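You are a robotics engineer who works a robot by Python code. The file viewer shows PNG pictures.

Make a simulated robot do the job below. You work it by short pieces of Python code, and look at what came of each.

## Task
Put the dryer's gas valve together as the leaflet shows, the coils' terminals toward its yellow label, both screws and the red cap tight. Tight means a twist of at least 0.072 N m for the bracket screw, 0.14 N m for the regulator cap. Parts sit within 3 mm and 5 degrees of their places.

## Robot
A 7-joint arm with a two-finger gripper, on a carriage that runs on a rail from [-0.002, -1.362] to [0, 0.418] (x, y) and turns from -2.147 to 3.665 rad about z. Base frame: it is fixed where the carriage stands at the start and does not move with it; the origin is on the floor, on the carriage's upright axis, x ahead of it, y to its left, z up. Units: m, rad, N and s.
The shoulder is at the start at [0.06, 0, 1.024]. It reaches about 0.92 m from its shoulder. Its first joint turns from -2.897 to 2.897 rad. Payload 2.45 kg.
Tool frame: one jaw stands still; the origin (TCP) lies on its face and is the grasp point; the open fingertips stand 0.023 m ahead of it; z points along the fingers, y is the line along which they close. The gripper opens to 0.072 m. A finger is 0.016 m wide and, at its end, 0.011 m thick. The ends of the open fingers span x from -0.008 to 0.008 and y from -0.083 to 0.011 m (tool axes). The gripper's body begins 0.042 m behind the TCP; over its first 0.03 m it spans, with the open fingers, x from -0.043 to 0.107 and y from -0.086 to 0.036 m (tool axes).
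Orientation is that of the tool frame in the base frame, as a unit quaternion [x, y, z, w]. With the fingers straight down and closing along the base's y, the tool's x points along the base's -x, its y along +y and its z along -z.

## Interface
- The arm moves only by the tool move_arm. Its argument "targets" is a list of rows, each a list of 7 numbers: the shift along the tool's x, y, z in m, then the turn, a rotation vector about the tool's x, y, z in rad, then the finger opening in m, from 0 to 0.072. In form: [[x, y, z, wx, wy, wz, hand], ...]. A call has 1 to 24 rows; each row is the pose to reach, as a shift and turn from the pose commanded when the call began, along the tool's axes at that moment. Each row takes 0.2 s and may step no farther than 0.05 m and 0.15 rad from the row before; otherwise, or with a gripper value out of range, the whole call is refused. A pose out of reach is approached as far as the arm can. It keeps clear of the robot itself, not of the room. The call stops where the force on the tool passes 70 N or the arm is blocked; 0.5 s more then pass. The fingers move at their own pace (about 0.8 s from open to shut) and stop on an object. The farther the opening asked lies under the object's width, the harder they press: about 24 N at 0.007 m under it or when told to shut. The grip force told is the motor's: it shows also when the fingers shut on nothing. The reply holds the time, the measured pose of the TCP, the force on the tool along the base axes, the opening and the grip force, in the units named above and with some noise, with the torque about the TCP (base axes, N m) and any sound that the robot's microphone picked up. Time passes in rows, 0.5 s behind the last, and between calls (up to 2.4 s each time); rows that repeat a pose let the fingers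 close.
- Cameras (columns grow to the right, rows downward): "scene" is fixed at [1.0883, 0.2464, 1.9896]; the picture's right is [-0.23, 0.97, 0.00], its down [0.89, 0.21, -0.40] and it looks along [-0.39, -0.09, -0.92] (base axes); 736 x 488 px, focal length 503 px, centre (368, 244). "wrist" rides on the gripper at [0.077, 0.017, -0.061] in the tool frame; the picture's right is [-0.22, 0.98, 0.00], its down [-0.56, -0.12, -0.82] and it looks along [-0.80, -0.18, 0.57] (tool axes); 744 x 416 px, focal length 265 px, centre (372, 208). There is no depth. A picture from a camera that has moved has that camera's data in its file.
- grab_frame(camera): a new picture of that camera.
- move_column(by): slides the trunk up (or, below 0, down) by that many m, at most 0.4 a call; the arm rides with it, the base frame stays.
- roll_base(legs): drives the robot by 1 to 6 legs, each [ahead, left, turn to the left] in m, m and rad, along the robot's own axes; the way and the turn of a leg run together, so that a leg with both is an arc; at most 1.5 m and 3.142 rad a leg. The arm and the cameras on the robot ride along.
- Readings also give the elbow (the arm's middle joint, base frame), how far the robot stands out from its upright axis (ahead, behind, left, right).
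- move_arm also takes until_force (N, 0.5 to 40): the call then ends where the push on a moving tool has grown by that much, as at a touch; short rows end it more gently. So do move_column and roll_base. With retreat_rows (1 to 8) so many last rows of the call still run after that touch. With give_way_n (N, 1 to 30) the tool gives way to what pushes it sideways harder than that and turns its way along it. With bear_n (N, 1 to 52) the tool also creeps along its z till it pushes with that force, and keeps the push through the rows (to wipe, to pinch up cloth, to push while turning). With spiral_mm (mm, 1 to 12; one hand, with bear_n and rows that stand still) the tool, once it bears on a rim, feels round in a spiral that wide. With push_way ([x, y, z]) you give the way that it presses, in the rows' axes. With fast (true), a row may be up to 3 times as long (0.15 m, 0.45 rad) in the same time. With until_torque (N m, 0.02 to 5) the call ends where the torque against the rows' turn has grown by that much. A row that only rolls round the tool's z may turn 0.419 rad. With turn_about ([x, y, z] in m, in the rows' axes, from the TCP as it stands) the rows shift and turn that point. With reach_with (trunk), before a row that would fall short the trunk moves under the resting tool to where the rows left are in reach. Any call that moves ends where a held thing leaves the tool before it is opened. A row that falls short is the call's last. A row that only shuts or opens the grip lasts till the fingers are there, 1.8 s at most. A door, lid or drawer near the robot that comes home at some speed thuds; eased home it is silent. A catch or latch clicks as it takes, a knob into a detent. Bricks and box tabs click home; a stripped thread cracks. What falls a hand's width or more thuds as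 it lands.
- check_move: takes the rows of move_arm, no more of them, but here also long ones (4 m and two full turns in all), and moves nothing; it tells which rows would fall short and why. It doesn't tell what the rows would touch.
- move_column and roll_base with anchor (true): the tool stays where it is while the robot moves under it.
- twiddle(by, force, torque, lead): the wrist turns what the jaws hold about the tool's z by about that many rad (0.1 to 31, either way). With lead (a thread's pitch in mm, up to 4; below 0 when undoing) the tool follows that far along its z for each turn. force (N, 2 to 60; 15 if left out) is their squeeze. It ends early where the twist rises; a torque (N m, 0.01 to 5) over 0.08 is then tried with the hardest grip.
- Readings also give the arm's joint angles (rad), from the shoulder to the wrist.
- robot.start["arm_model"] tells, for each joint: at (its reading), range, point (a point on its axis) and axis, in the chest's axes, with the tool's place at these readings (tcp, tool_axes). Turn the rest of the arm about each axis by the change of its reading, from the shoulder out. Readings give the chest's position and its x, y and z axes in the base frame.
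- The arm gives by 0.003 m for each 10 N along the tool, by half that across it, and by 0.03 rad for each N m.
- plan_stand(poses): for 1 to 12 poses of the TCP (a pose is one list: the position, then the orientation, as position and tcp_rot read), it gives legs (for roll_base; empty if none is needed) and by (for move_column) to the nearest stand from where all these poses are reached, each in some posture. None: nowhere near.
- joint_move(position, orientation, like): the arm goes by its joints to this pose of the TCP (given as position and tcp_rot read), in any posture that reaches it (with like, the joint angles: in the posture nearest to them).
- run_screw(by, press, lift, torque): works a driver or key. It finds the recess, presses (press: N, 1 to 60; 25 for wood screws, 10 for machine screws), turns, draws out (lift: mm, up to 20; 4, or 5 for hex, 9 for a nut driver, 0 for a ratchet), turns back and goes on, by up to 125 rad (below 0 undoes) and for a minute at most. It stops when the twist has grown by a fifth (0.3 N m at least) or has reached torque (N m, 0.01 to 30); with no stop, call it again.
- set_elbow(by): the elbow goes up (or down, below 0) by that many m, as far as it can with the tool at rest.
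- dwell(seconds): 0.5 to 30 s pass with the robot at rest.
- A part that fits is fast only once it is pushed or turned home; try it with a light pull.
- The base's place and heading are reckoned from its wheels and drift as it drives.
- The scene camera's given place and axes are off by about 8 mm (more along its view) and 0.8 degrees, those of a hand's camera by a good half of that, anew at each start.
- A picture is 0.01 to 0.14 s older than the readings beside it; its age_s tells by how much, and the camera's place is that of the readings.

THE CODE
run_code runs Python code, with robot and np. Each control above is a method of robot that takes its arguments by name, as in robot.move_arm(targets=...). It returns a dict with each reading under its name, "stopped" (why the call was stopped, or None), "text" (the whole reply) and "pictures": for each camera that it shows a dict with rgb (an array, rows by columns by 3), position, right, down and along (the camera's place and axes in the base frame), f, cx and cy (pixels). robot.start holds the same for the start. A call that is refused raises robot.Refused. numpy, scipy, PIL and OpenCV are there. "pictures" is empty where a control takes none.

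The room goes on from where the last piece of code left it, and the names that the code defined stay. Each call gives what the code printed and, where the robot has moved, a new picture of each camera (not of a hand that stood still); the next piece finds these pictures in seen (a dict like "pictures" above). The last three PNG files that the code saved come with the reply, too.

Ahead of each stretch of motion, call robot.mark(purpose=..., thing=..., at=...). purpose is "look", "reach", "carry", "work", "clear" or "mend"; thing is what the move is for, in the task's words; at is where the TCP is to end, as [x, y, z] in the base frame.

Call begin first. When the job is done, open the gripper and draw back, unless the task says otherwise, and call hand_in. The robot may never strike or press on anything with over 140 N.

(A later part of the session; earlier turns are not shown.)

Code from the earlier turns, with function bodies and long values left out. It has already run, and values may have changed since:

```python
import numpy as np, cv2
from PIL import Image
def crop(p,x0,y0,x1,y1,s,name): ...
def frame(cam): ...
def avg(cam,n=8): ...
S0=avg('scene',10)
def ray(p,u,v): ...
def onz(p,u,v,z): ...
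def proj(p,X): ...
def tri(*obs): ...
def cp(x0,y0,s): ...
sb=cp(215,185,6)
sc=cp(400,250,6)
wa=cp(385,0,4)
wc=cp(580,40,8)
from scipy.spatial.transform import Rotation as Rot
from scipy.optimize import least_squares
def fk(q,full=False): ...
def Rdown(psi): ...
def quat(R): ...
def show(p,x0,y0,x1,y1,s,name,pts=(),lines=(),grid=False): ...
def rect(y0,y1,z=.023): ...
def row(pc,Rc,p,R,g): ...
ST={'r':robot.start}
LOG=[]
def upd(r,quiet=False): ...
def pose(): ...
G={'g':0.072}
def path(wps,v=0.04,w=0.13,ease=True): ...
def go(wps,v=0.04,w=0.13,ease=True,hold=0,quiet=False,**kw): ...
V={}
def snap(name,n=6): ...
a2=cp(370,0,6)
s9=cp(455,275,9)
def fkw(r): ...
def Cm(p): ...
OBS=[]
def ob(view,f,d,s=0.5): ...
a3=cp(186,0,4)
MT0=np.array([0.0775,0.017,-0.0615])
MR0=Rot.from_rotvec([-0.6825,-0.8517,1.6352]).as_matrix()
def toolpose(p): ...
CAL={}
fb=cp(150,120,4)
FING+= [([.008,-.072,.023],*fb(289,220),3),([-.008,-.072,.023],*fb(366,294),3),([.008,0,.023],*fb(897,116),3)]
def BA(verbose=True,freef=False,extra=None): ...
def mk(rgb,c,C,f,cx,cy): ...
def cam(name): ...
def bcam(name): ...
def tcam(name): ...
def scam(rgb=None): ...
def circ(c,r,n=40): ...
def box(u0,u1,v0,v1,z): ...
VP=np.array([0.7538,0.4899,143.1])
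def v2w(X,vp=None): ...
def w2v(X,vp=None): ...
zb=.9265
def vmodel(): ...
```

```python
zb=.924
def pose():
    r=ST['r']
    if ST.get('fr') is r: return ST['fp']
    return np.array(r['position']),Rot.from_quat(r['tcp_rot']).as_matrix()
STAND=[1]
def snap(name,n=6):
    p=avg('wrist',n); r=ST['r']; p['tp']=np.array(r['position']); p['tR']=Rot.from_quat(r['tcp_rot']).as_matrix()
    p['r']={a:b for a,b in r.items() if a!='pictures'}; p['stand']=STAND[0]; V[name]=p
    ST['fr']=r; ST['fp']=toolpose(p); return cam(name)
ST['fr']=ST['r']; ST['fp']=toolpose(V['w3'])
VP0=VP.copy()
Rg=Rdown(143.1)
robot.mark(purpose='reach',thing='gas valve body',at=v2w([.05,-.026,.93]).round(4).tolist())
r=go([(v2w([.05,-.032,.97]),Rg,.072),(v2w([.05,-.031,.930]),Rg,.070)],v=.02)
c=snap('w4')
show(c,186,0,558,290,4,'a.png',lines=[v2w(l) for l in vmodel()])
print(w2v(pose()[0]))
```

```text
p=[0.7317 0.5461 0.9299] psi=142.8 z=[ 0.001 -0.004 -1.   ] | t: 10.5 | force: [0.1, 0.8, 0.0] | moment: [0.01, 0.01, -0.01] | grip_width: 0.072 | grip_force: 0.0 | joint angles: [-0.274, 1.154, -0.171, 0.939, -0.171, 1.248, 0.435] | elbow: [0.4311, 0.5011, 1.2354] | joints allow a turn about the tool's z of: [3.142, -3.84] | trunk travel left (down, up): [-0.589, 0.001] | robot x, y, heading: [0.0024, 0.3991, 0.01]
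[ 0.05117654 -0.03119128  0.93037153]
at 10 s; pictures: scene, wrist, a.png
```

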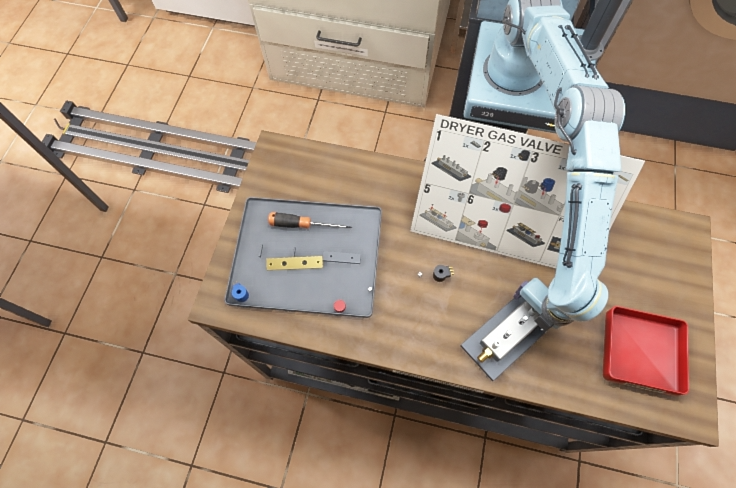

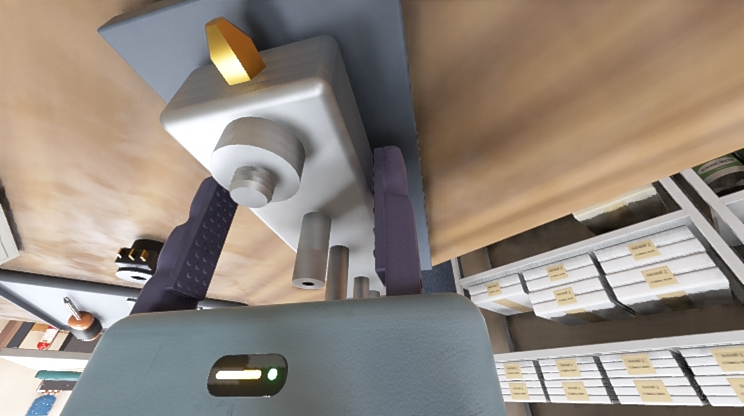

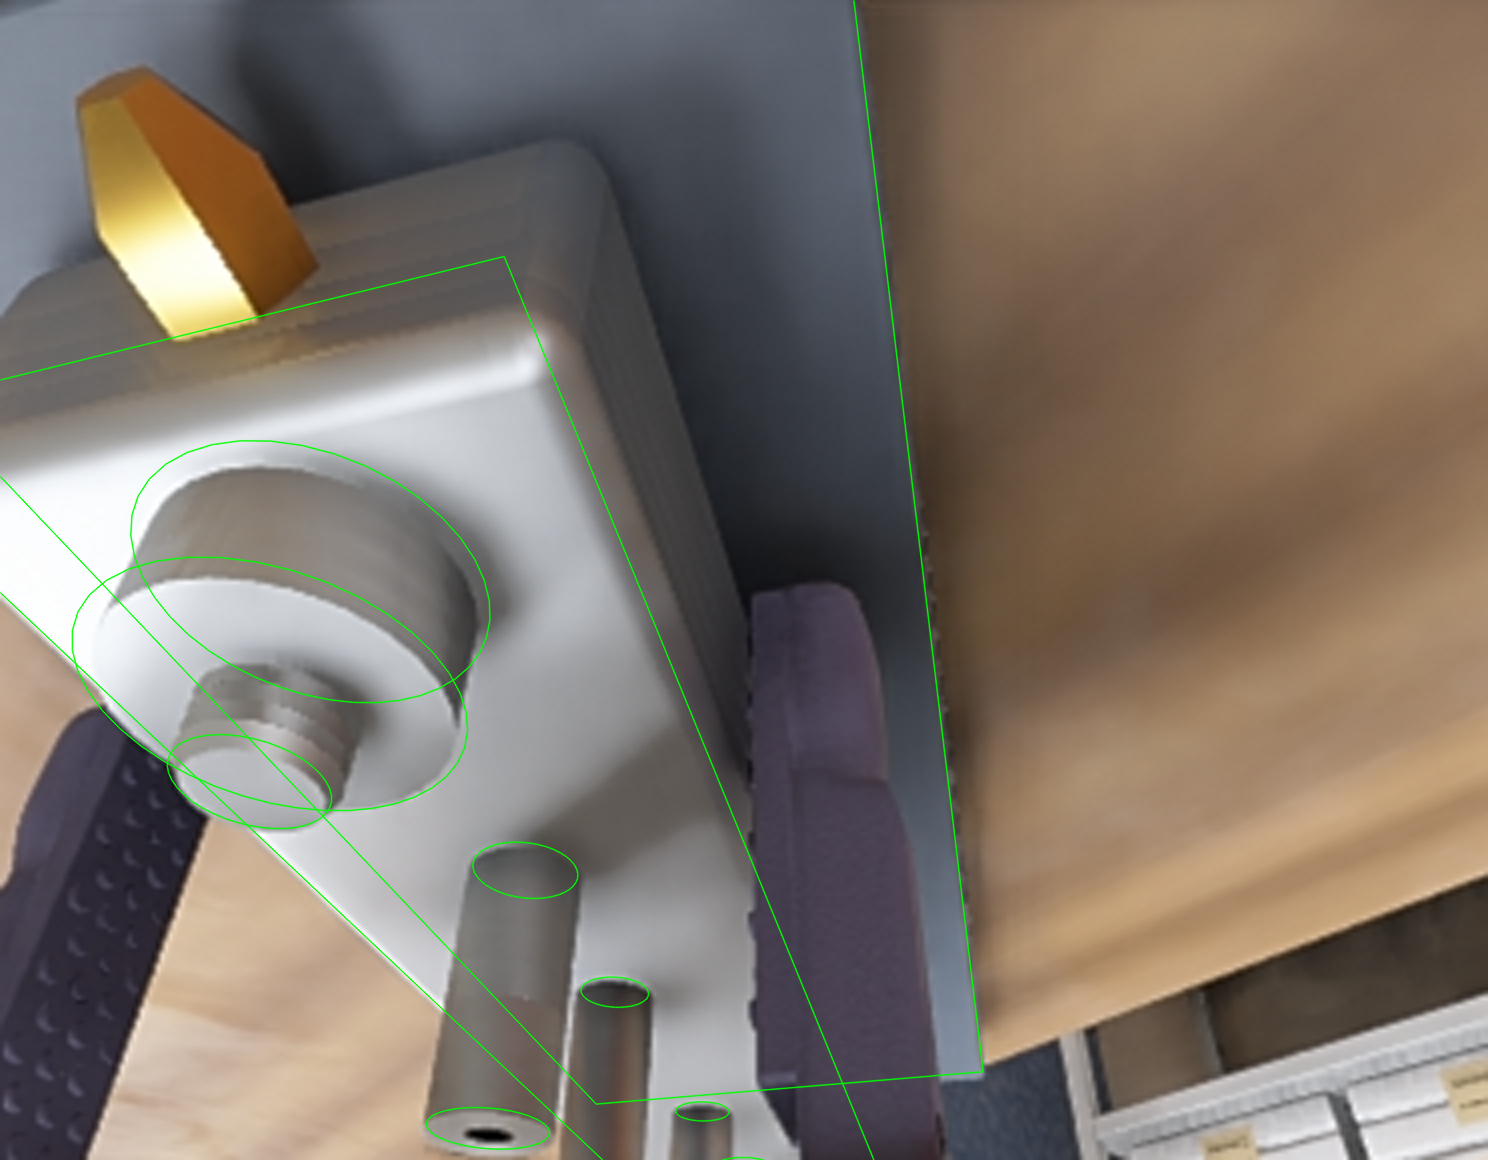

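```python
crop(V['w4'],70,0,190,80,8,'b.png')
r=go([(v2w([.0505,-.0272,.930]),Rg,.058)],ease=False,quiet=True)
r=upd(robot.move_arm(targets=[[0,0,0,0,0,0,0.042]])); G['g']=.042
snap('w5')
pg=w2v(pose()[0]); print(pg)
VP1=VP0+[-0.040,0,-20]
robot.mark(purpose='carry',thing='gas valve body',at=v2w(pg,VP1).round(4).tolist())
wps=[(v2w(pg,VP0+(VP1-VP0)*t),Rdown(143.1-20*t),.042) for t in (.25,.5,.75,1)]
r=go(wps,v=.005,w=.05,until_force=20)
c=snap('w6')
```

```text
p=[0.7295 0.5431 0.9296] psi=143.4 z=[ 0.004  0.001 -1.   ] | t: 11.7 | force: [3.0, 3.2, 0.0] | mean force: [3.03, 4.23, 0.13] | moment: [0.0, -0.05, -0.02] | grip_width: 0.056 | grip_force: 23.8 | joint angles: [-0.269, 1.145, -0.166, 0.958, -0.166, 1.232, 0.426] | elbow: [0.4304, 0.5009, 1.2434] | joints allow a turn about the tool's z of: [3.316, -3.84] | trunk travel left (down, up): [-0.589, 0.001] | robot x, y, heading: [0.0024, 0.3991, 0.01]
[ 0.05117877 -0.02869935  0.93013648]
p=[0.7243 0.5439 0.9304] psi=137.5 z=[ 0.    -0.004 -1.   ] | t: 13.3 | force: [-6.3, -0.9, -0.9] | moment: [0.08, -0.07, 0.17] | grip_width: 0.0578 | grip_force: 23.4 | joint angles: [-0.284, 1.131, -0.188, 0.993, -0.138, 1.211, 0.524] | elbow: [0.4296, 0.5045, 1.2443] | joints allow a turn about the tool's z of: [3.142, -3.84] | trunk travel left (down, up): [-0.589, 0.001] | robot x, y, heading: [0.0024, 0.3991, 0.01] | stopped in row 6: the force on the tool changed by as much as was asked; the commanded pose now lies on the row's line, as far along as the tool got
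at 13 s; pictures: scene, wrist, b.png
```

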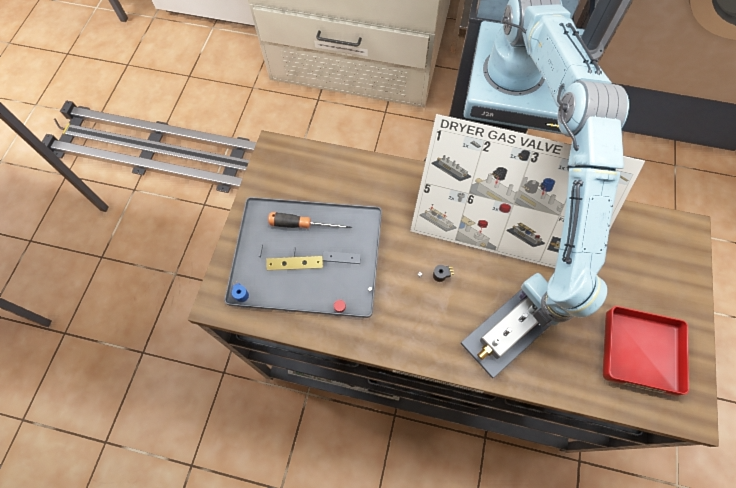

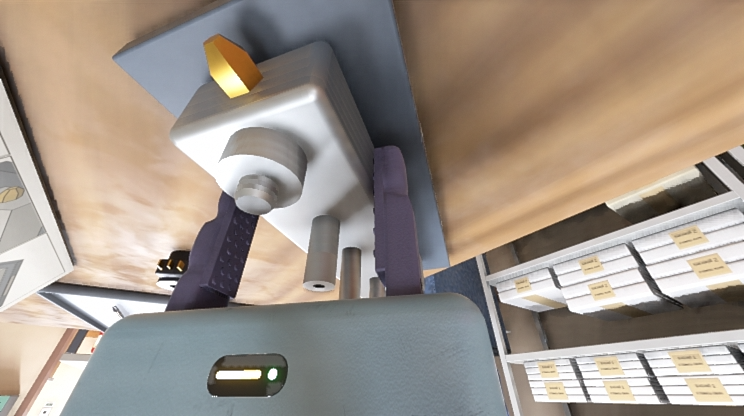

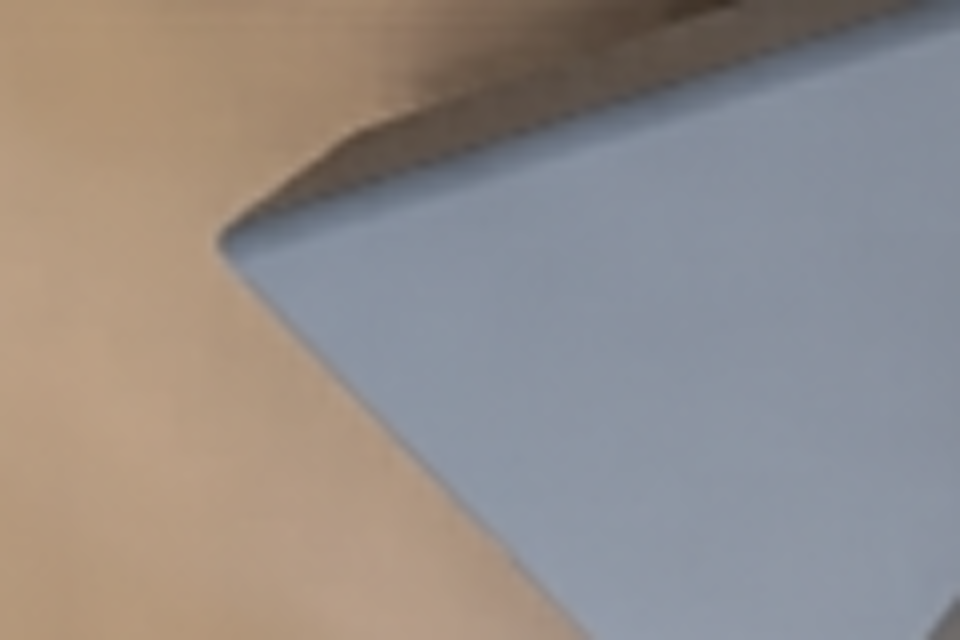

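```python
from scipy.ndimage import map_coordinates, gaussian_filter
def edge_obs(p,L,rng=3,n=30,closed=False,sig=0.6,thr=4):
    "L: polyline (N,3) densely sampled -> for each sample the image edge point along the normal"
    im=gaussian_filter(p['rgb'].astype(float),(sig,sig,0)); uv=proj(p,L); t=np.gradient(uv,axis=0); t/=np.linalg.norm(t,axis=1)[:,None]+1e-12; nr=np.stack([-t[:,1],t[:,0]],1)
    s=np.arange(-rng,rng+.01,.1); P_=uv[:,None,:]+s[None,:,None]*nr[:,None,:]
    f=lambda Q:np.stack([map_coordinates(im[...,k],[Q[...,1],Q[...,0]],order=3,mode='nearest') for k in range(3)],-1)
    g=np.linalg.norm(f(P_+.5*nr[:,None,:])-f(P_-.5*nr[:,None,:]),axis=-1); j=g.argmax(1); H,W_=im.shape[:2]
    ok=(j>0)&(j<len(s)-1)&(g.max(1)>thr)&(uv[:,0]>3)&(uv[:,0]<W_-4)&(uv[:,1]>3)&(uv[:,1]<H-4)&((L-p['position'])@p['along']>0.01)
    return uv+s[j][:,None]*nr,nr,ok
def seg(a,b,n=30,m=.04): return np.array(a)+np.linspace(m,1-m,n)[:,None]*(np.array(b)-np.array(a))
def fit_edges(cams,model,x0,scale,rngs=(6,3,2,1.5),prior=None,masks=None):
    x=np.array(x0,float); scale=np.array(scale,float)
    for rng in rngs:
        O=[]
        for i,p in enumerate(cams):
            o=[]
            for L in model(x,p):
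                q,nr,ok=edge_obs(p,L,rng)
                if 'mask' in p:
                    qi=np.clip(q.round().astype(int),0,[p['rgb'].shape[1]-1,p['rgb'].shape[0]-1]); ok&=~p['mask'][qi[:,1],qi[:,0]]
                o.append((q,nr,ok))
            O.append(o)
        def res(y):
            e=np.concatenate([(((proj(p,L)-q)*nr).sum(1))[ok] for p,o in zip(cams,O) for L,(q,nr,ok) in zip(model(y,p),o)])
            return e if prior is None else np.r_[e,(y-np.array(x0))/np.array(prior)*.3]
        s=least_squares(res,x,x_scale=scale,loss='cauchy',f_scale=max(.3,rng/6)); x=s.x
    e=res(x); sd=np.sqrt(np.diag(np.linalg.pinv(s.jac.T@s.jac)))*.4
    print('fit',x.round(5).tolist(),'n',len(e),'inl',(abs(e)<.6).sum(),'med',np.median(abs(e)).round(2),'sd',sd.round(5).tolist())
    return x
def gmask(p,g):
    "mask of the gripper in a wrist picture"
    t=mk(None,CAL['mt'],CAL['mr'],CAL['f'],371.5,207.5); m=np.zeros((416,744),np.uint8)
    for y0,y1,y2 in ((0,.012,.019),(-g,-g-.012,-g-.022)):
        P_=np.array([[x,y,z] for x in(-.009,.009) for y,z in((y0,.024),(y1,.024),(y0,-.045),(y2,-.045),(y2,-.01))])
        cv2.fillConvexPoly(m,cv2.convexHull(proj(t,P_).astype(np.int32)),1)
    cv2.fillConvexPoly(m,np.array([[105,315],[470,290],[510,416],[55,416]],np.int32),1)
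    p['mask']=cv2.dilate(m,np.ones((7,7),np.uint8))>0; return p
ZP=.891
def plate(x,p=None):
    b=box(-.1167,.1167,-.0493,.0493,ZP); return [v2w(seg(b[i],b[i+1],40 if i%2==0 else 20),x) for i in range(4)]
sA=scam(S0['rgb']); x0=fit_edges([sA],plate,VP0,[.001,.001,1])
sB=scam(); x1=fit_edges([sB],plate,VP0+[-.004,0,-2],[.001,.001,1])
c=gmask(cam('w6'),.058); x2=fit_edges([c],plate,x1,[.001,.001,1])
show(sB,440,270,600,390,7,'a.png',lines=plate(x1))
show(c,90,0,470,300,3,'b.png',lines=[v2w(l,x2) for l in vmodel()])
print(ST['r']['text'])
```

```text
fit [0.7541, 0.48974, 142.93579] n 118 inl 108 med 0.19 sd [0.00019, 0.00017, 0.12234]
fit [0.74831, 0.48906, 142.98042] n 97 inl 78 med 0.19 sd [0.00023, 0.00023, 0.19427]
fit [0.7486, 0.48939, 142.92356] n 54 inl 40 med 0.26 sd [6e-05, 7e-05, 0.06284]
t: 13.3
position: [0.7243, 0.5439, 0.9304]
tcp_rot: [0.362, 0.932, -0.002, 0.001]
force: [-6.3, -0.9, -0.9]
moment: [0.08, -0.07, 0.17]
grip_width: 0.0578
grip_force: 23.4
joint angles: [-0.284, 1.131, -0.188, 0.993, -0.138, 1.211, 0.524]
elbow: [0.4296, 0.5045, 1.2443]
joints allow a turn about the tool's z of: [3.142, -3.84]
trunk travel left (down, up): [-0.589, 0.001]
robot x, y, heading: [0.0024, 0.3991, 0.01]
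stands out: [0.777, 0.228, 0.236, 1.971]
chest position: [0.0007, 0.3972, 1.1055]
chest axes: [[0.9999, 0.0127, 0.0004], [-0.0127, 0.9999, 0.0], [-0.0004, 0.0, 1.0]]
stopped in row 6: the force on the tool changed by as much as was asked; the commanded pose now lies on the row's line, as far along as the tool got
at 13 s; pictures: a.png, b.png
```

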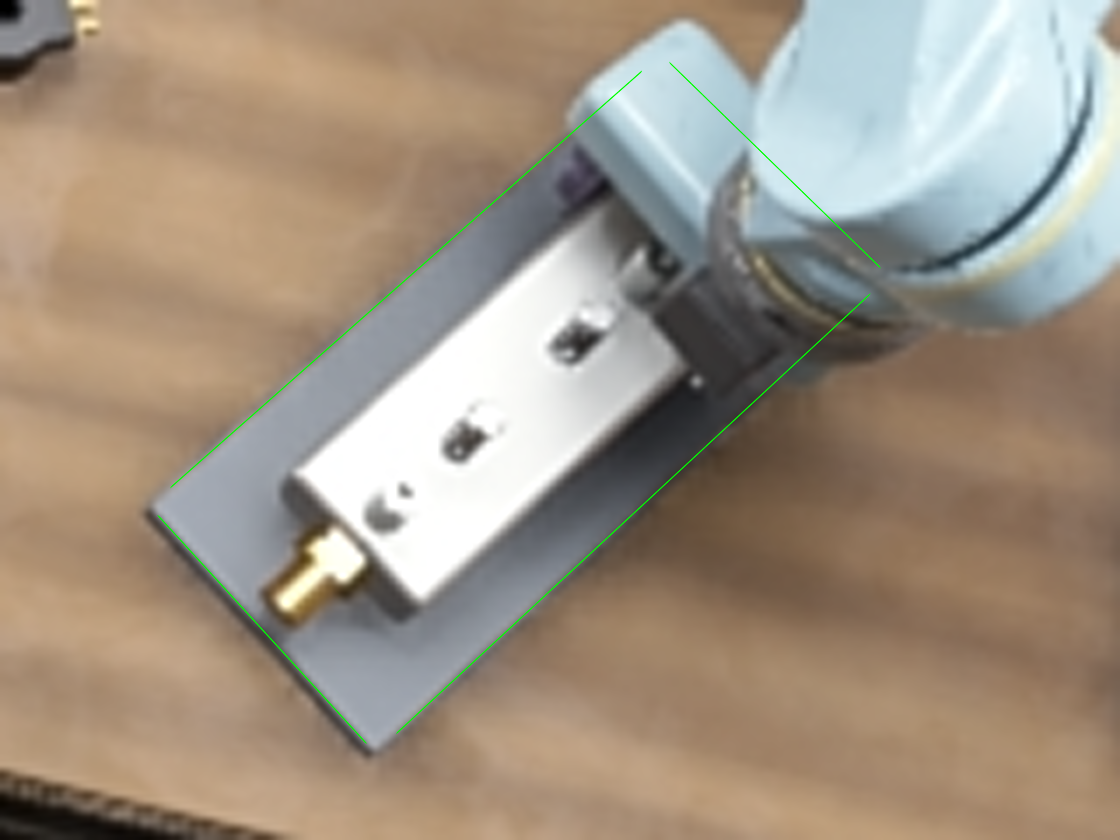

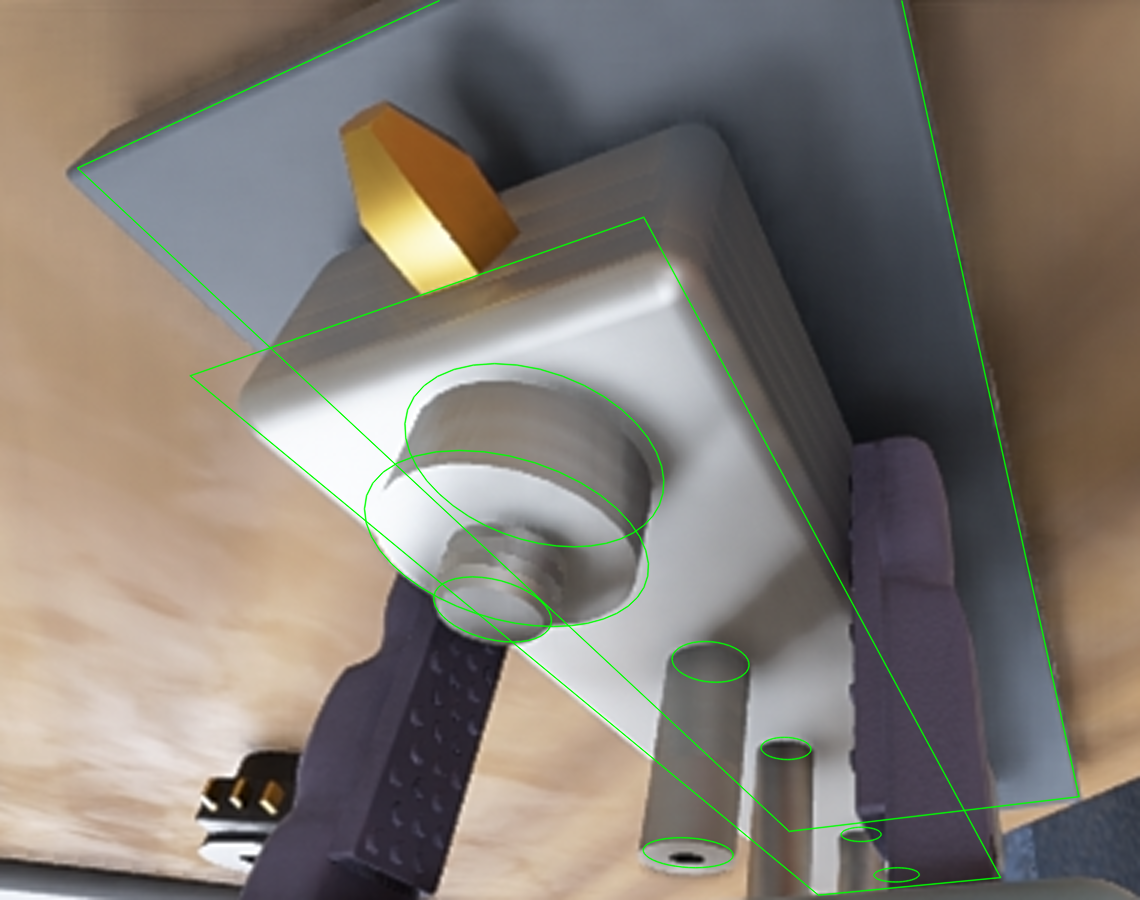

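```python
p,R=pose()
tgt=p+[-0.0395,0,0.0005]
robot.mark(purpose='carry',thing='gas valve body',at=tgt.round(4).tolist())
r=go([(tgt,Rdown(136.5),.042)],v=.005,until_force=36)
c=snap('w7')
sB=scam(); x1=fit_edges([sB],plate,x2+np.r_[(pose()[0]-p)[:2],0],[.001,.001,1])
c=gmask(c,.058); x2=fit_edges([c],plate,x1,[.001,.001,1])
print('moved',np.linalg.norm(x1[:2]-x0[:2]))
show(sB,440,260,600,380,7,'a.png',lines=plate(x1))
```

```text
p=[0.6931 0.5428 0.9309] psi=138.2 z=[ 0.012 -0.007 -1.   ] | t: 15.5 | force: [15.3, -2.1, -2.7] | moment: [0.12, -0.44, 0.94] | grip_width: 0.0584 | grip_force: 24.3 | joint angles: [-0.309, 1.035, -0.183, 1.21, -0.096, 1.054, 0.56] | elbow: [0.4101, 0.5089, 1.2806] | joints allow a turn about the tool's z of: [3.665, -4.014] | trunk travel left (down, up): [-0.589, 0.001] | robot x, y, heading: [0.0024, 0.3991, 0.01]
fit [0.72236, 0.48744, 145.75959] n 93 inl 83 med 0.18 sd [0.00022, 0.00022, 0.16605]
fit [0.72194, 0.48708, 145.76932] n 55 inl 37 med 0.22 sd [5e-05, 8e-05, 0.05357]
moved 0.031827515621805046
at 16 s; pictures: scene, wrist, a.png
```

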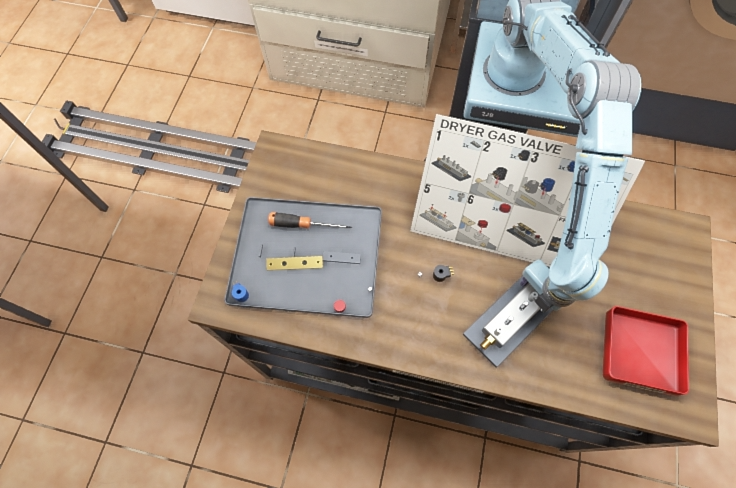

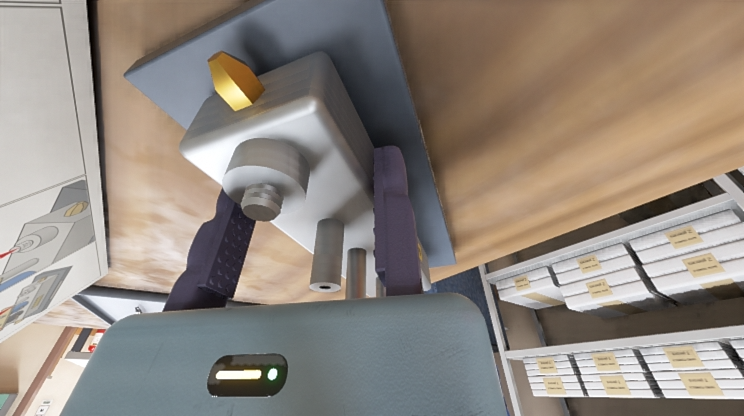

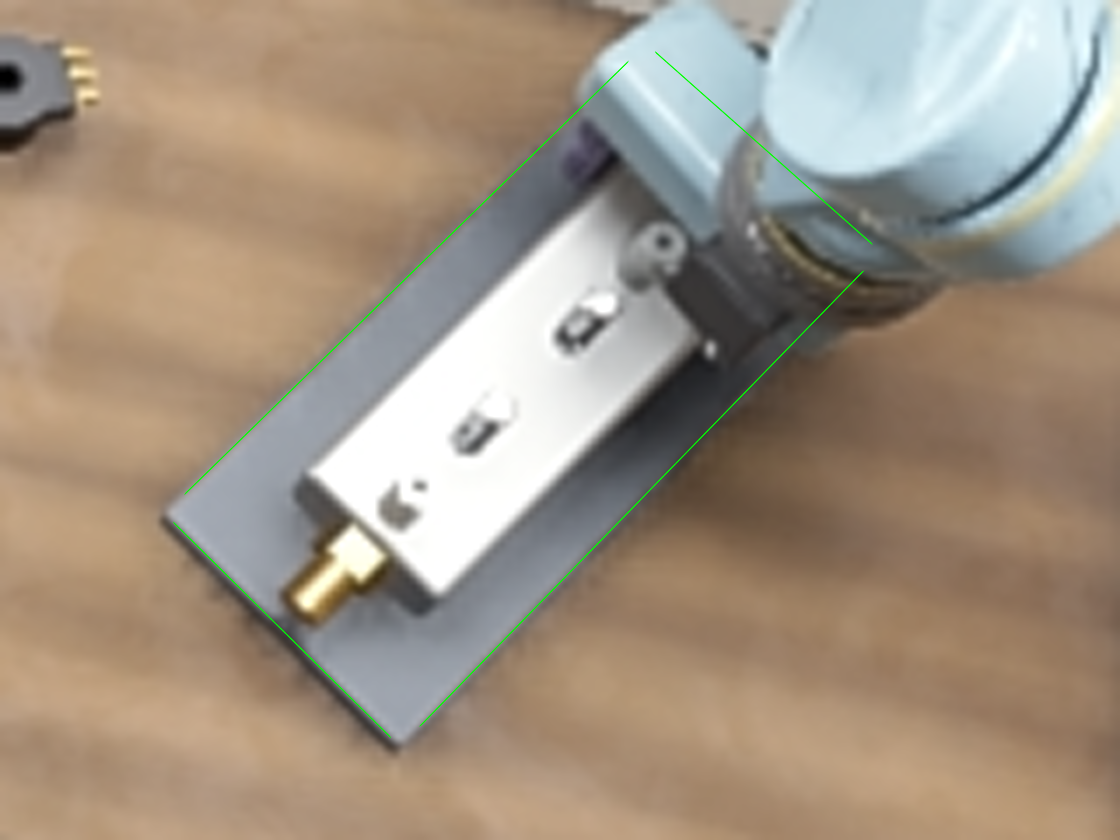

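```python
p,R=pose()
r=go([(p+[-0.0150,0.007,0],Rot.from_euler('z',-1,degrees=True).as_matrix()@R,.042)],v=.005,until_force=20)
c=snap('w8')
sB=scam(); x1=fit_edges([sB],plate,x2+np.r_[(pose()[0]-p)[:2],0],[.001,.001,1])
c=gmask(c,.058); x2=fit_edges([c],plate,x1,[.001,.001,1])
print('moved',np.linalg.norm(x1[:2]-x0[:2]), w2v(pose()[0],x2))
crop(V['w8'],380,200,480,300,8,'a.png')
```

```text
p=[0.6784 0.5487 0.9309] psi=137.4 z=[ 0.013 -0.01  -1.   ] | t: 17.0 | force: [14.0, -7.3, -0.6] | moment: [0.02, -0.53, 1.07] | grip_width: 0.0584 | grip_force: 23.5 | joint angles: [-0.33, 1.004, -0.187, 1.285, -0.077, 1.004, 0.592] | elbow: [0.4042, 0.5128, 1.2921] | joints allow a turn about the tool's z of: [3.84, -4.189] | trunk travel left (down, up): [-0.589, 0.001] | robot x, y, heading: [0.0024, 0.3991, 0.01]
fit [0.71011, 0.48984, 145.42484] n 101 inl 86 med 0.2 sd [0.00022, 0.00022, 0.18522]
fit [0.70992, 0.48985, 145.23481] n 62 inl 47 med 0.23 sd [5e-05, 6e-05, 0.04331]
moved 0.043990759205214294 [ 0.05987474 -0.02967148  0.93130253]
at 17 s; pictures: scene, wrist, a.png
```

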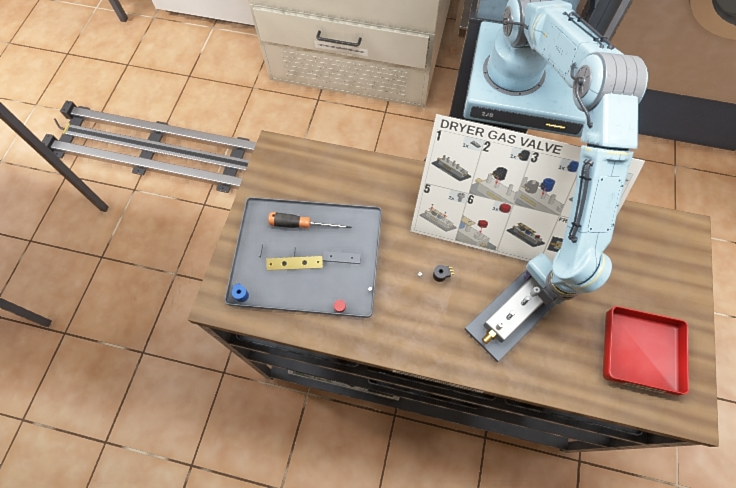

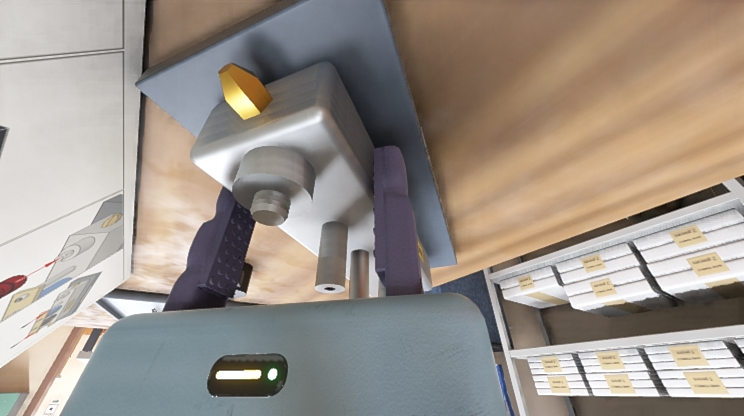

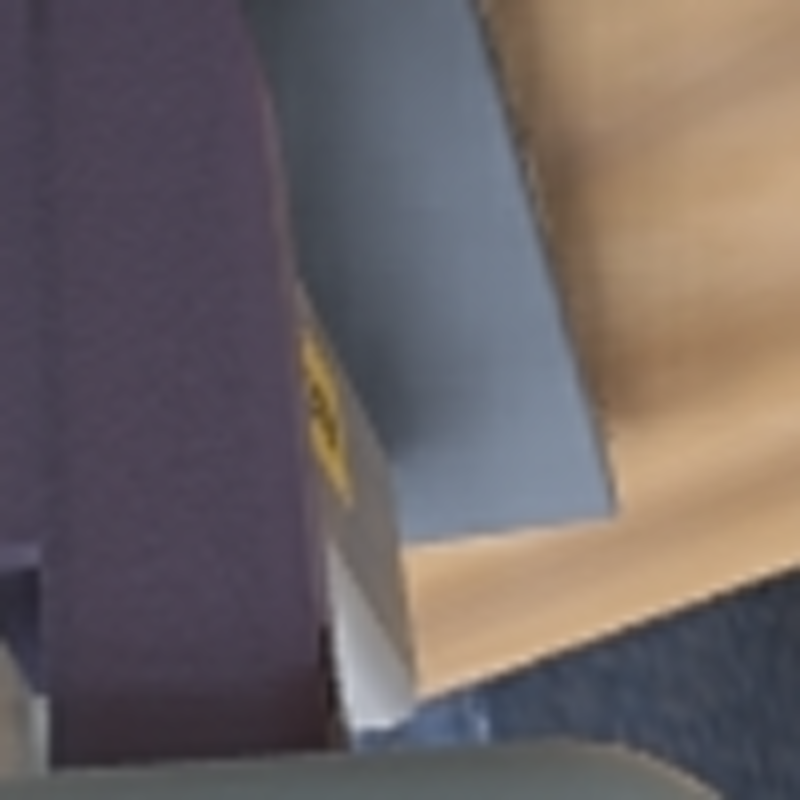

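```python
VP=(x1+x2)/2
ZT=.883
def coil_lines(c,ang,r,h,bx,bw,bz0,bz1,rh=.0056):
    L=[circ([0,0,0],r),circ([0,0,-h],r),circ([0,0,0],rh),box(np.sqrt(r*r-bw*bw),bx,-bw,bw,-bz0),box(np.sqrt(r*r-bw*bw),bx,-bw,bw,-bz1)]
    return [Rot.from_euler('z',ang,degrees=True).apply(l)+c for l in L]
b12=cp(240,35,12); c2=bcam('w2')
for z in (.905,.903):
    A=onz(c2,*b12(568,272),z);B=onz(c2,*b12(772,440),z); d=B-A; print(A.round(4),B.round(4),np.linalg.norm(d),np.degrees(np.arctan2(d[1],d[0]))+90,((A+B)/2-CAL['X']['black']).round(4))
L=coil_lines(CAL['X']['black'],113,.0185,.026,.024,.0115,.004,.018)
def showat(p,X,half,s,name,**kw):
    u,v=proj(p,X).round().astype(int); H,W_=p['rgb'].shape[:2]
    x0=int(np.clip(u-half,0,W_-2*half)); y0=int(np.clip(v-half,0,H-2*half)); show(p,x0,y0,x0+2*half,y0+2*half,s,name,**kw); print(name,'cp',(x0,y0,s)); return cp(x0,y0,s)
def cat(names,out):
    ims=[Image.open(n) for n in names]; W_=sum(i.width for i in ims); o=Image.new('RGB',(W_,max(i.height for i in ims))); x=0
    for i in ims: o.paste(i,(x,0)); x+=i.width
    import os
    for n in names: os.remove(n)
    o.save(out)
Xb=CAL['X']['black']-[0,0,.012]
showat(c2,Xb,30,10,'t1.png',lines=L);showat(cam('w4'),Xb,37,8,'t2.png',lines=L);cat(['t1.png','t2.png'],'a.png')
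Xb=CAL['X']['blue']-[0,0,.012]; L=coil_lines(CAL['X']['blue'],205,.017,.026,.0225,.008,.004,.018)
showat(c2,Xb,20,10,'t1.png',lines=L);showat(bcam('w0'),Xb,20,10,'t2.png',lines=L);showat(sA,Xb,20,10,'t3.png',lines=L);showat(bcam('w1'),Xb,20,10,'t4.png',lines=L);cat(['t1.png','t2.png','t3.png','t4.png'],'b.png')
```

```text
[0.6453 0.3221 0.905 ] [0.6661 0.3314 0.905 ] 0.02278638254986906 114.15423734521346 [-0.0087  0.0204 -0.0036]
[0.646  0.3212 0.903 ] [0.6669 0.3305 0.903 ] 0.022931042309033745 114.15423734521335 [-0.0079  0.0195 -0.0056]
t1.png cp (257, 44, 10)
t2.png cp (108, 227, 8)
t1.png cp (139, 191, 10)
t2.png cp (420, 162, 10)
t3.png cp (220, 273, 10)
t4.png cp (262, 159, 10)
at 17 s; pictures: a.png, b.png
```

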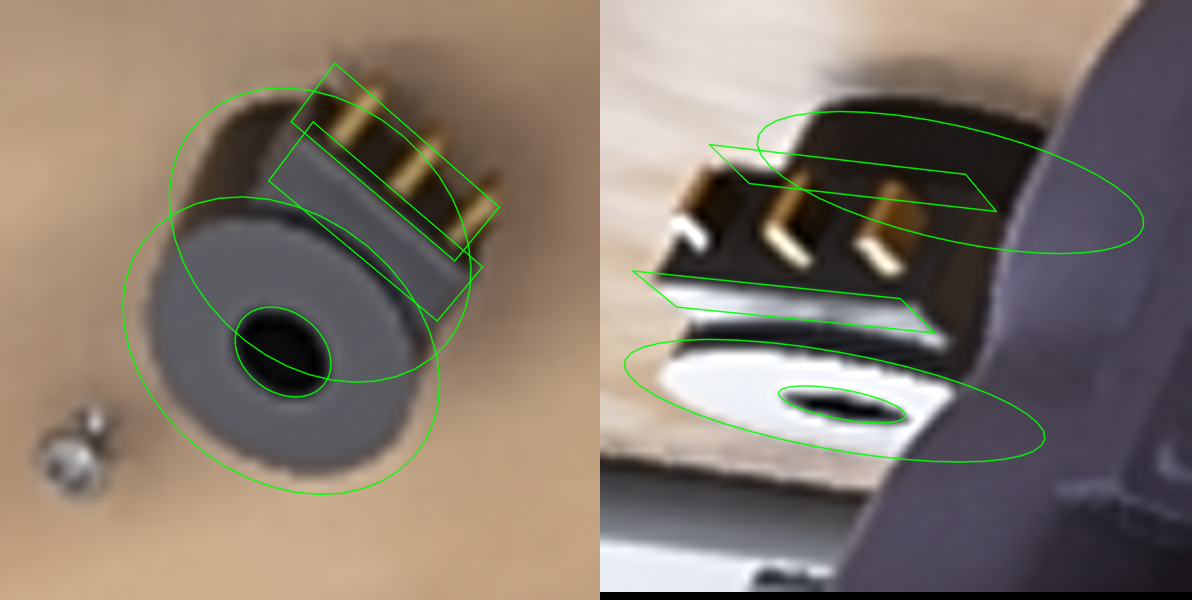

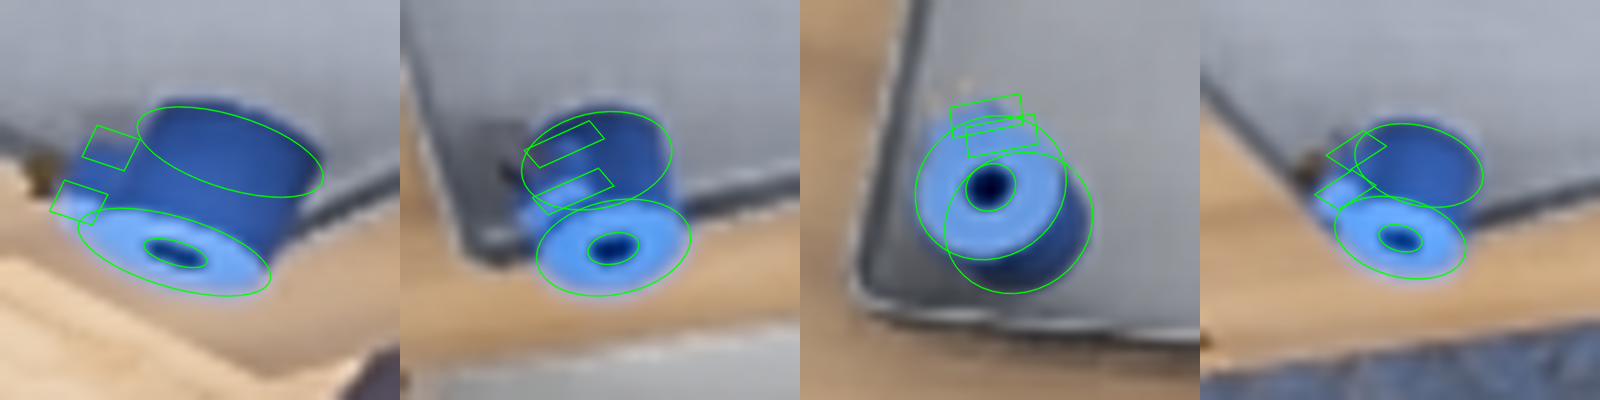

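```python
def dirv(a): return np.array([np.cos(np.radians(a)),np.sin(np.radians(a)),0])
p,R=pose()
robot.mark(purpose='clear',thing='gas valve body',at=(p+[0.008,0.003,.08]).round(4).tolist())
q=p+[.004,-.002,0]+.005*dirv(55)
go([(p+[.005,-.001,0],Rdown(141),.072),(q+[0,0,.002],Rdown(142),.072)],v=.004,ease=False,quiet=True)
Rk=Rdown(88); Xk=CAL['X']['black']
tk=Xk-Rk@[.0035,-.016,.009]
robot.mark(purpose='reach',thing='black coil',at=tk.round(4).tolist())
p,R=pose()
go([(p+[0,0,.05],Rdown(141),.072,.025),(p+[0,-.03,.085],Rdown(133),.068),([.68,.38,1.01],Rdown(100),.055),(tk+Rk@[0,.005,-.05],Rk,.048)])
c=snap('k1')
L=coil_lines(Xk,114,.016,.028,.022,.0114,.004,.018)
showat(c,Xk-[0,0,.01],65,9,'a.png',lines=L)
```

```text
p=[0.6841 0.3019 0.9641] psi=88.2 z=[ 0.     0.003 -1.   ] | t: 20.7 | force: [-0.3, 0.5, 0.5] | moment: [0.02, -0.01, -0.01] | grip_width: 0.0493 | grip_force: 0.1 | joint angles: [-0.035, 0.977, -0.384, 1.279, 0.087, 1.126, 0.888] | elbow: [0.4144, 0.4005, 1.3028] | joints allow a turn about the tool's z of: [3.316, -4.538] | trunk travel left (down, up): [-0.589, 0.001] | robot x, y, heading: [0.0024, 0.3991, 0.01]
a.png cp (272, 41, 9)
at 21 s; pictures: scene, wrist, a.png
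```

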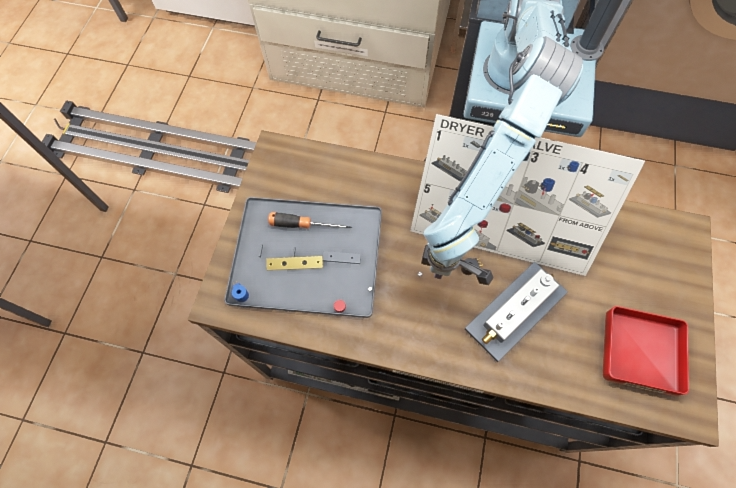

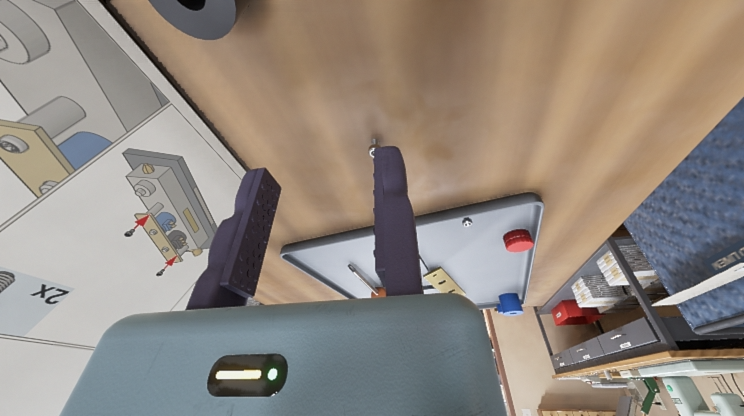

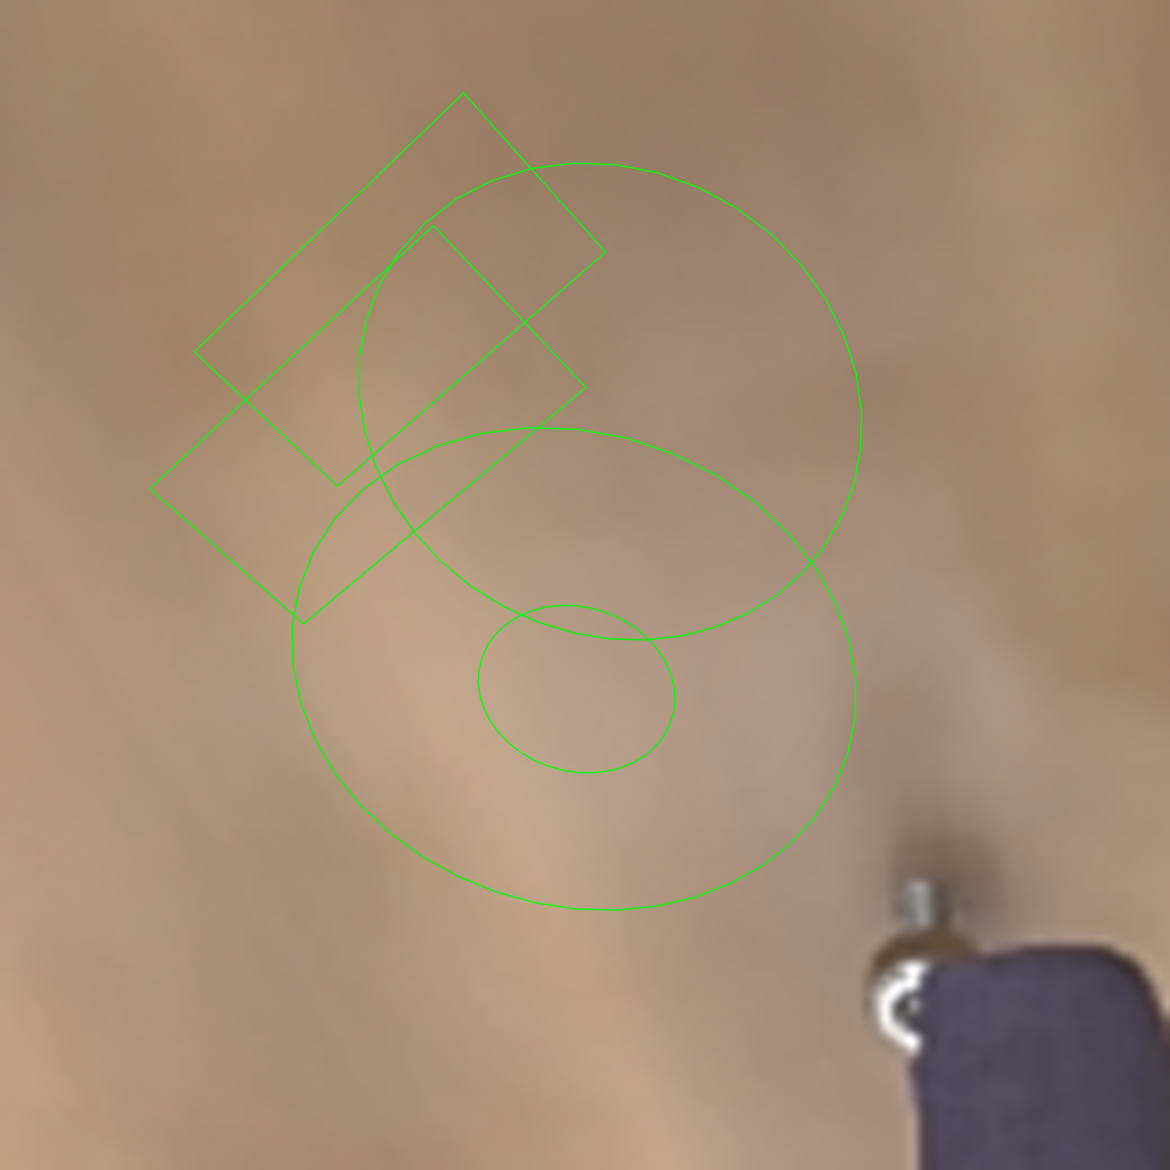

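```python
print(LOG[-2]['text']);print(LOG[-1]['text'])
c=cam('k1')
print(onz(c,191,-1,.9086))
xk=fit_edges([c],lambda x,p:[circ([x[0],x[1],.9086],.016,80),circ([x[0],x[1],.9086],.0056,30)],onz(c,191,-2,.9086)[:2],[.001,.001],rngs=(5,3,2))
Xk=np.r_[xk,.9086]
show(c,120,0,280,80,8,'a.png',lines=[circ(Xk,.016),circ(Xk,.0056),circ(Xk-[0,0,.028],.016)])
sB=scam(); show(sB,390,220,520,310,9,'b.png',lines=[circ(Xk,.016),circ(Xk-[0,0,.028],.016)])
x1=fit_edges([sB],plate,VP,[.001,.001,1])
```

```text
t: 18.0
position: [0.6788, 0.5528, 0.9335]
tcp_rot: [0.345, 0.939, 0.003, -0.004]
force: [-0.3, 0.3, -0.2]
moment: [0.03, 0.03, 0.0]
grip_width: 0.072
grip_force: 0.1
joint angles: [-0.316, 1.012, -0.164, 1.253, -0.089, 1.045, 0.543]
elbow: [0.4081, 0.5106, 1.2888]
joints allow a turn about the tool's z of: [3.84, -4.014]
trunk travel left (down, up): [-0.589, 0.001]
robot x, y, heading: [0.0024, 0.3991, 0.01]
stands out: [0.735, 0.228, 0.24, 1.971]
chest position: [0.0006, 0.3976, 1.1065]
chest axes: [[0.9999, 0.0126, 0.0], [-0.0126, 0.9999, 0.0001], [0.0, -0.0001, 1.0]]
t: 20.7
position: [0.6841, 0.3019, 0.9641]
tcp_rot: [0.718, 0.696, 0.001, -0.001]
force: [-0.3, 0.5, 0.5]
moment: [0.02, -0.01, -0.01]
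grip_width: 0.0493
grip_force: 0.1
joint angles: [-0.035, 0.977, -0.384, 1.279, 0.087, 1.126, 0.888]
elbow: [0.4144, 0.4005, 1.3028]
joints allow a turn about the tool's z of: [3.316, -4.538]
trunk travel left (down, up): [-0.589, 0.001]
robot x, y, heading: [0.0024, 0.3991, 0.01]
stands out: [0.748, 0.228, 0.235, 1.971]
chest position: [0.0006, 0.3977, 1.1066]
chest axes: [[0.9999, 0.0126, 0.0], [-0.0126, 0.9999, 0.0001], [0.0, -0.0001, 1.0]]
[0.63162883 0.36646445 0.9086    ]
fit [0.63212, 0.36895] n 42 inl 33 med 0.14 sd [6e-05, 4e-05]
fit [0.71022, 0.48997, 145.17902] n 118 inl 109 med 0.19 sd [0.00019, 0.00017, 0.11633]
at 21 s; pictures: a.png, b.png
```

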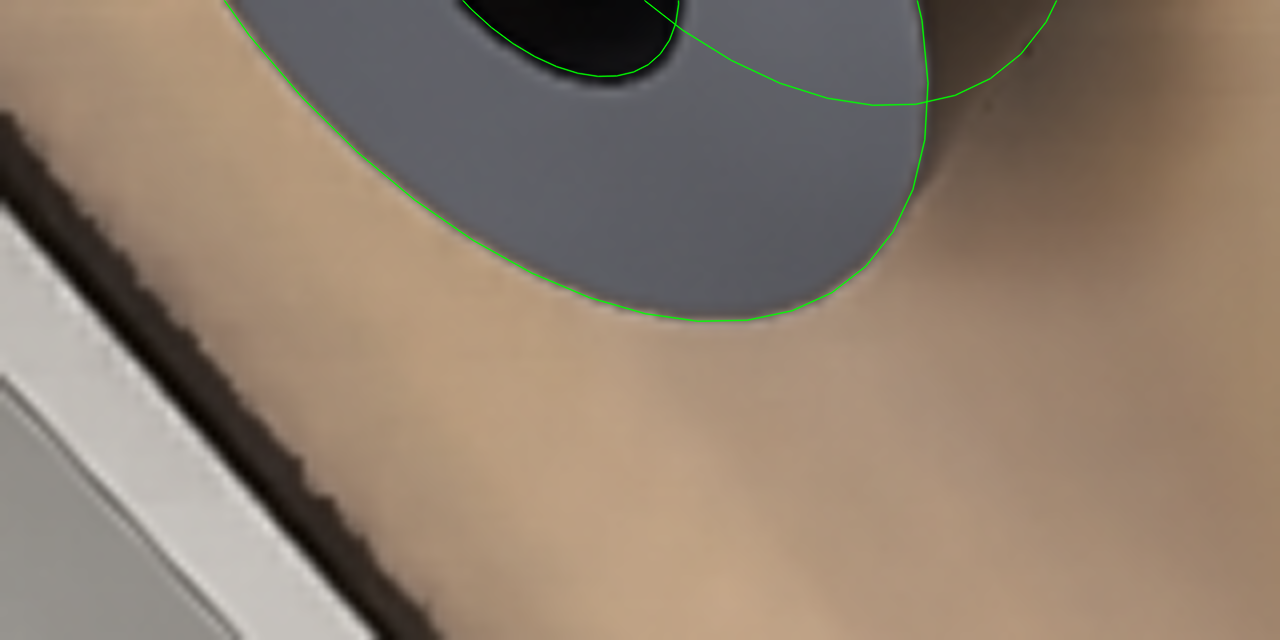

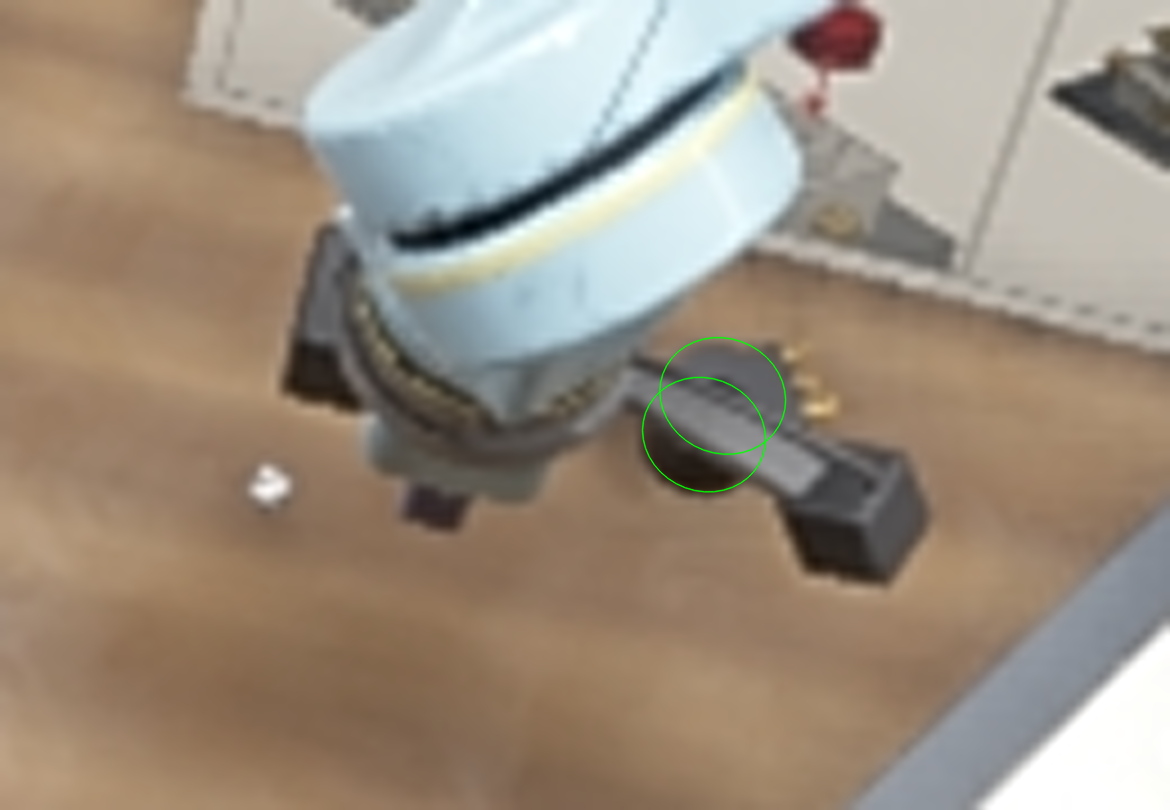

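```python
VP=x1.copy()
Rk=Rdown(109); tk=Xk-Rk@[.0035,-.016,.009]
robot.mark(purpose='reach',thing='black coil',at=tk.round(4).tolist())
go([(tk+Rk@[0,.005,-.035],Rk,.046)],v=.03)
c=snap('k2')
L=coil_lines(Xk,135,.016,.028,.022,.0114,.004,.018)
f=showat(c,Xk-[0,0,.01],65,9,'a.png',lines=L)
```

```text
p=[0.653  0.3707 0.9555] psi=108.6 z=[ 0.001  0.004 -1.   ] | t: 21.9 | force: [0.2, -0.2, -0.1] | moment: [0.0, -0.05, 0.03] | grip_width: 0.0464 | grip_force: 0.0 | joint angles: [-0.115, 0.892, -0.29, 1.478, 0.061, 0.953, 0.714] | elbow: [0.3995, 0.4292, 1.3326] | joints allow a turn about the tool's z of: [3.84, -4.363] | trunk travel left (down, up): [-0.589, 0.001] | robot x, y, heading: [0.0024, 0.3991, 0.01]
a.png cp (270, 49, 9)
at 22 s; pictures: scene, wrist, a.png
```

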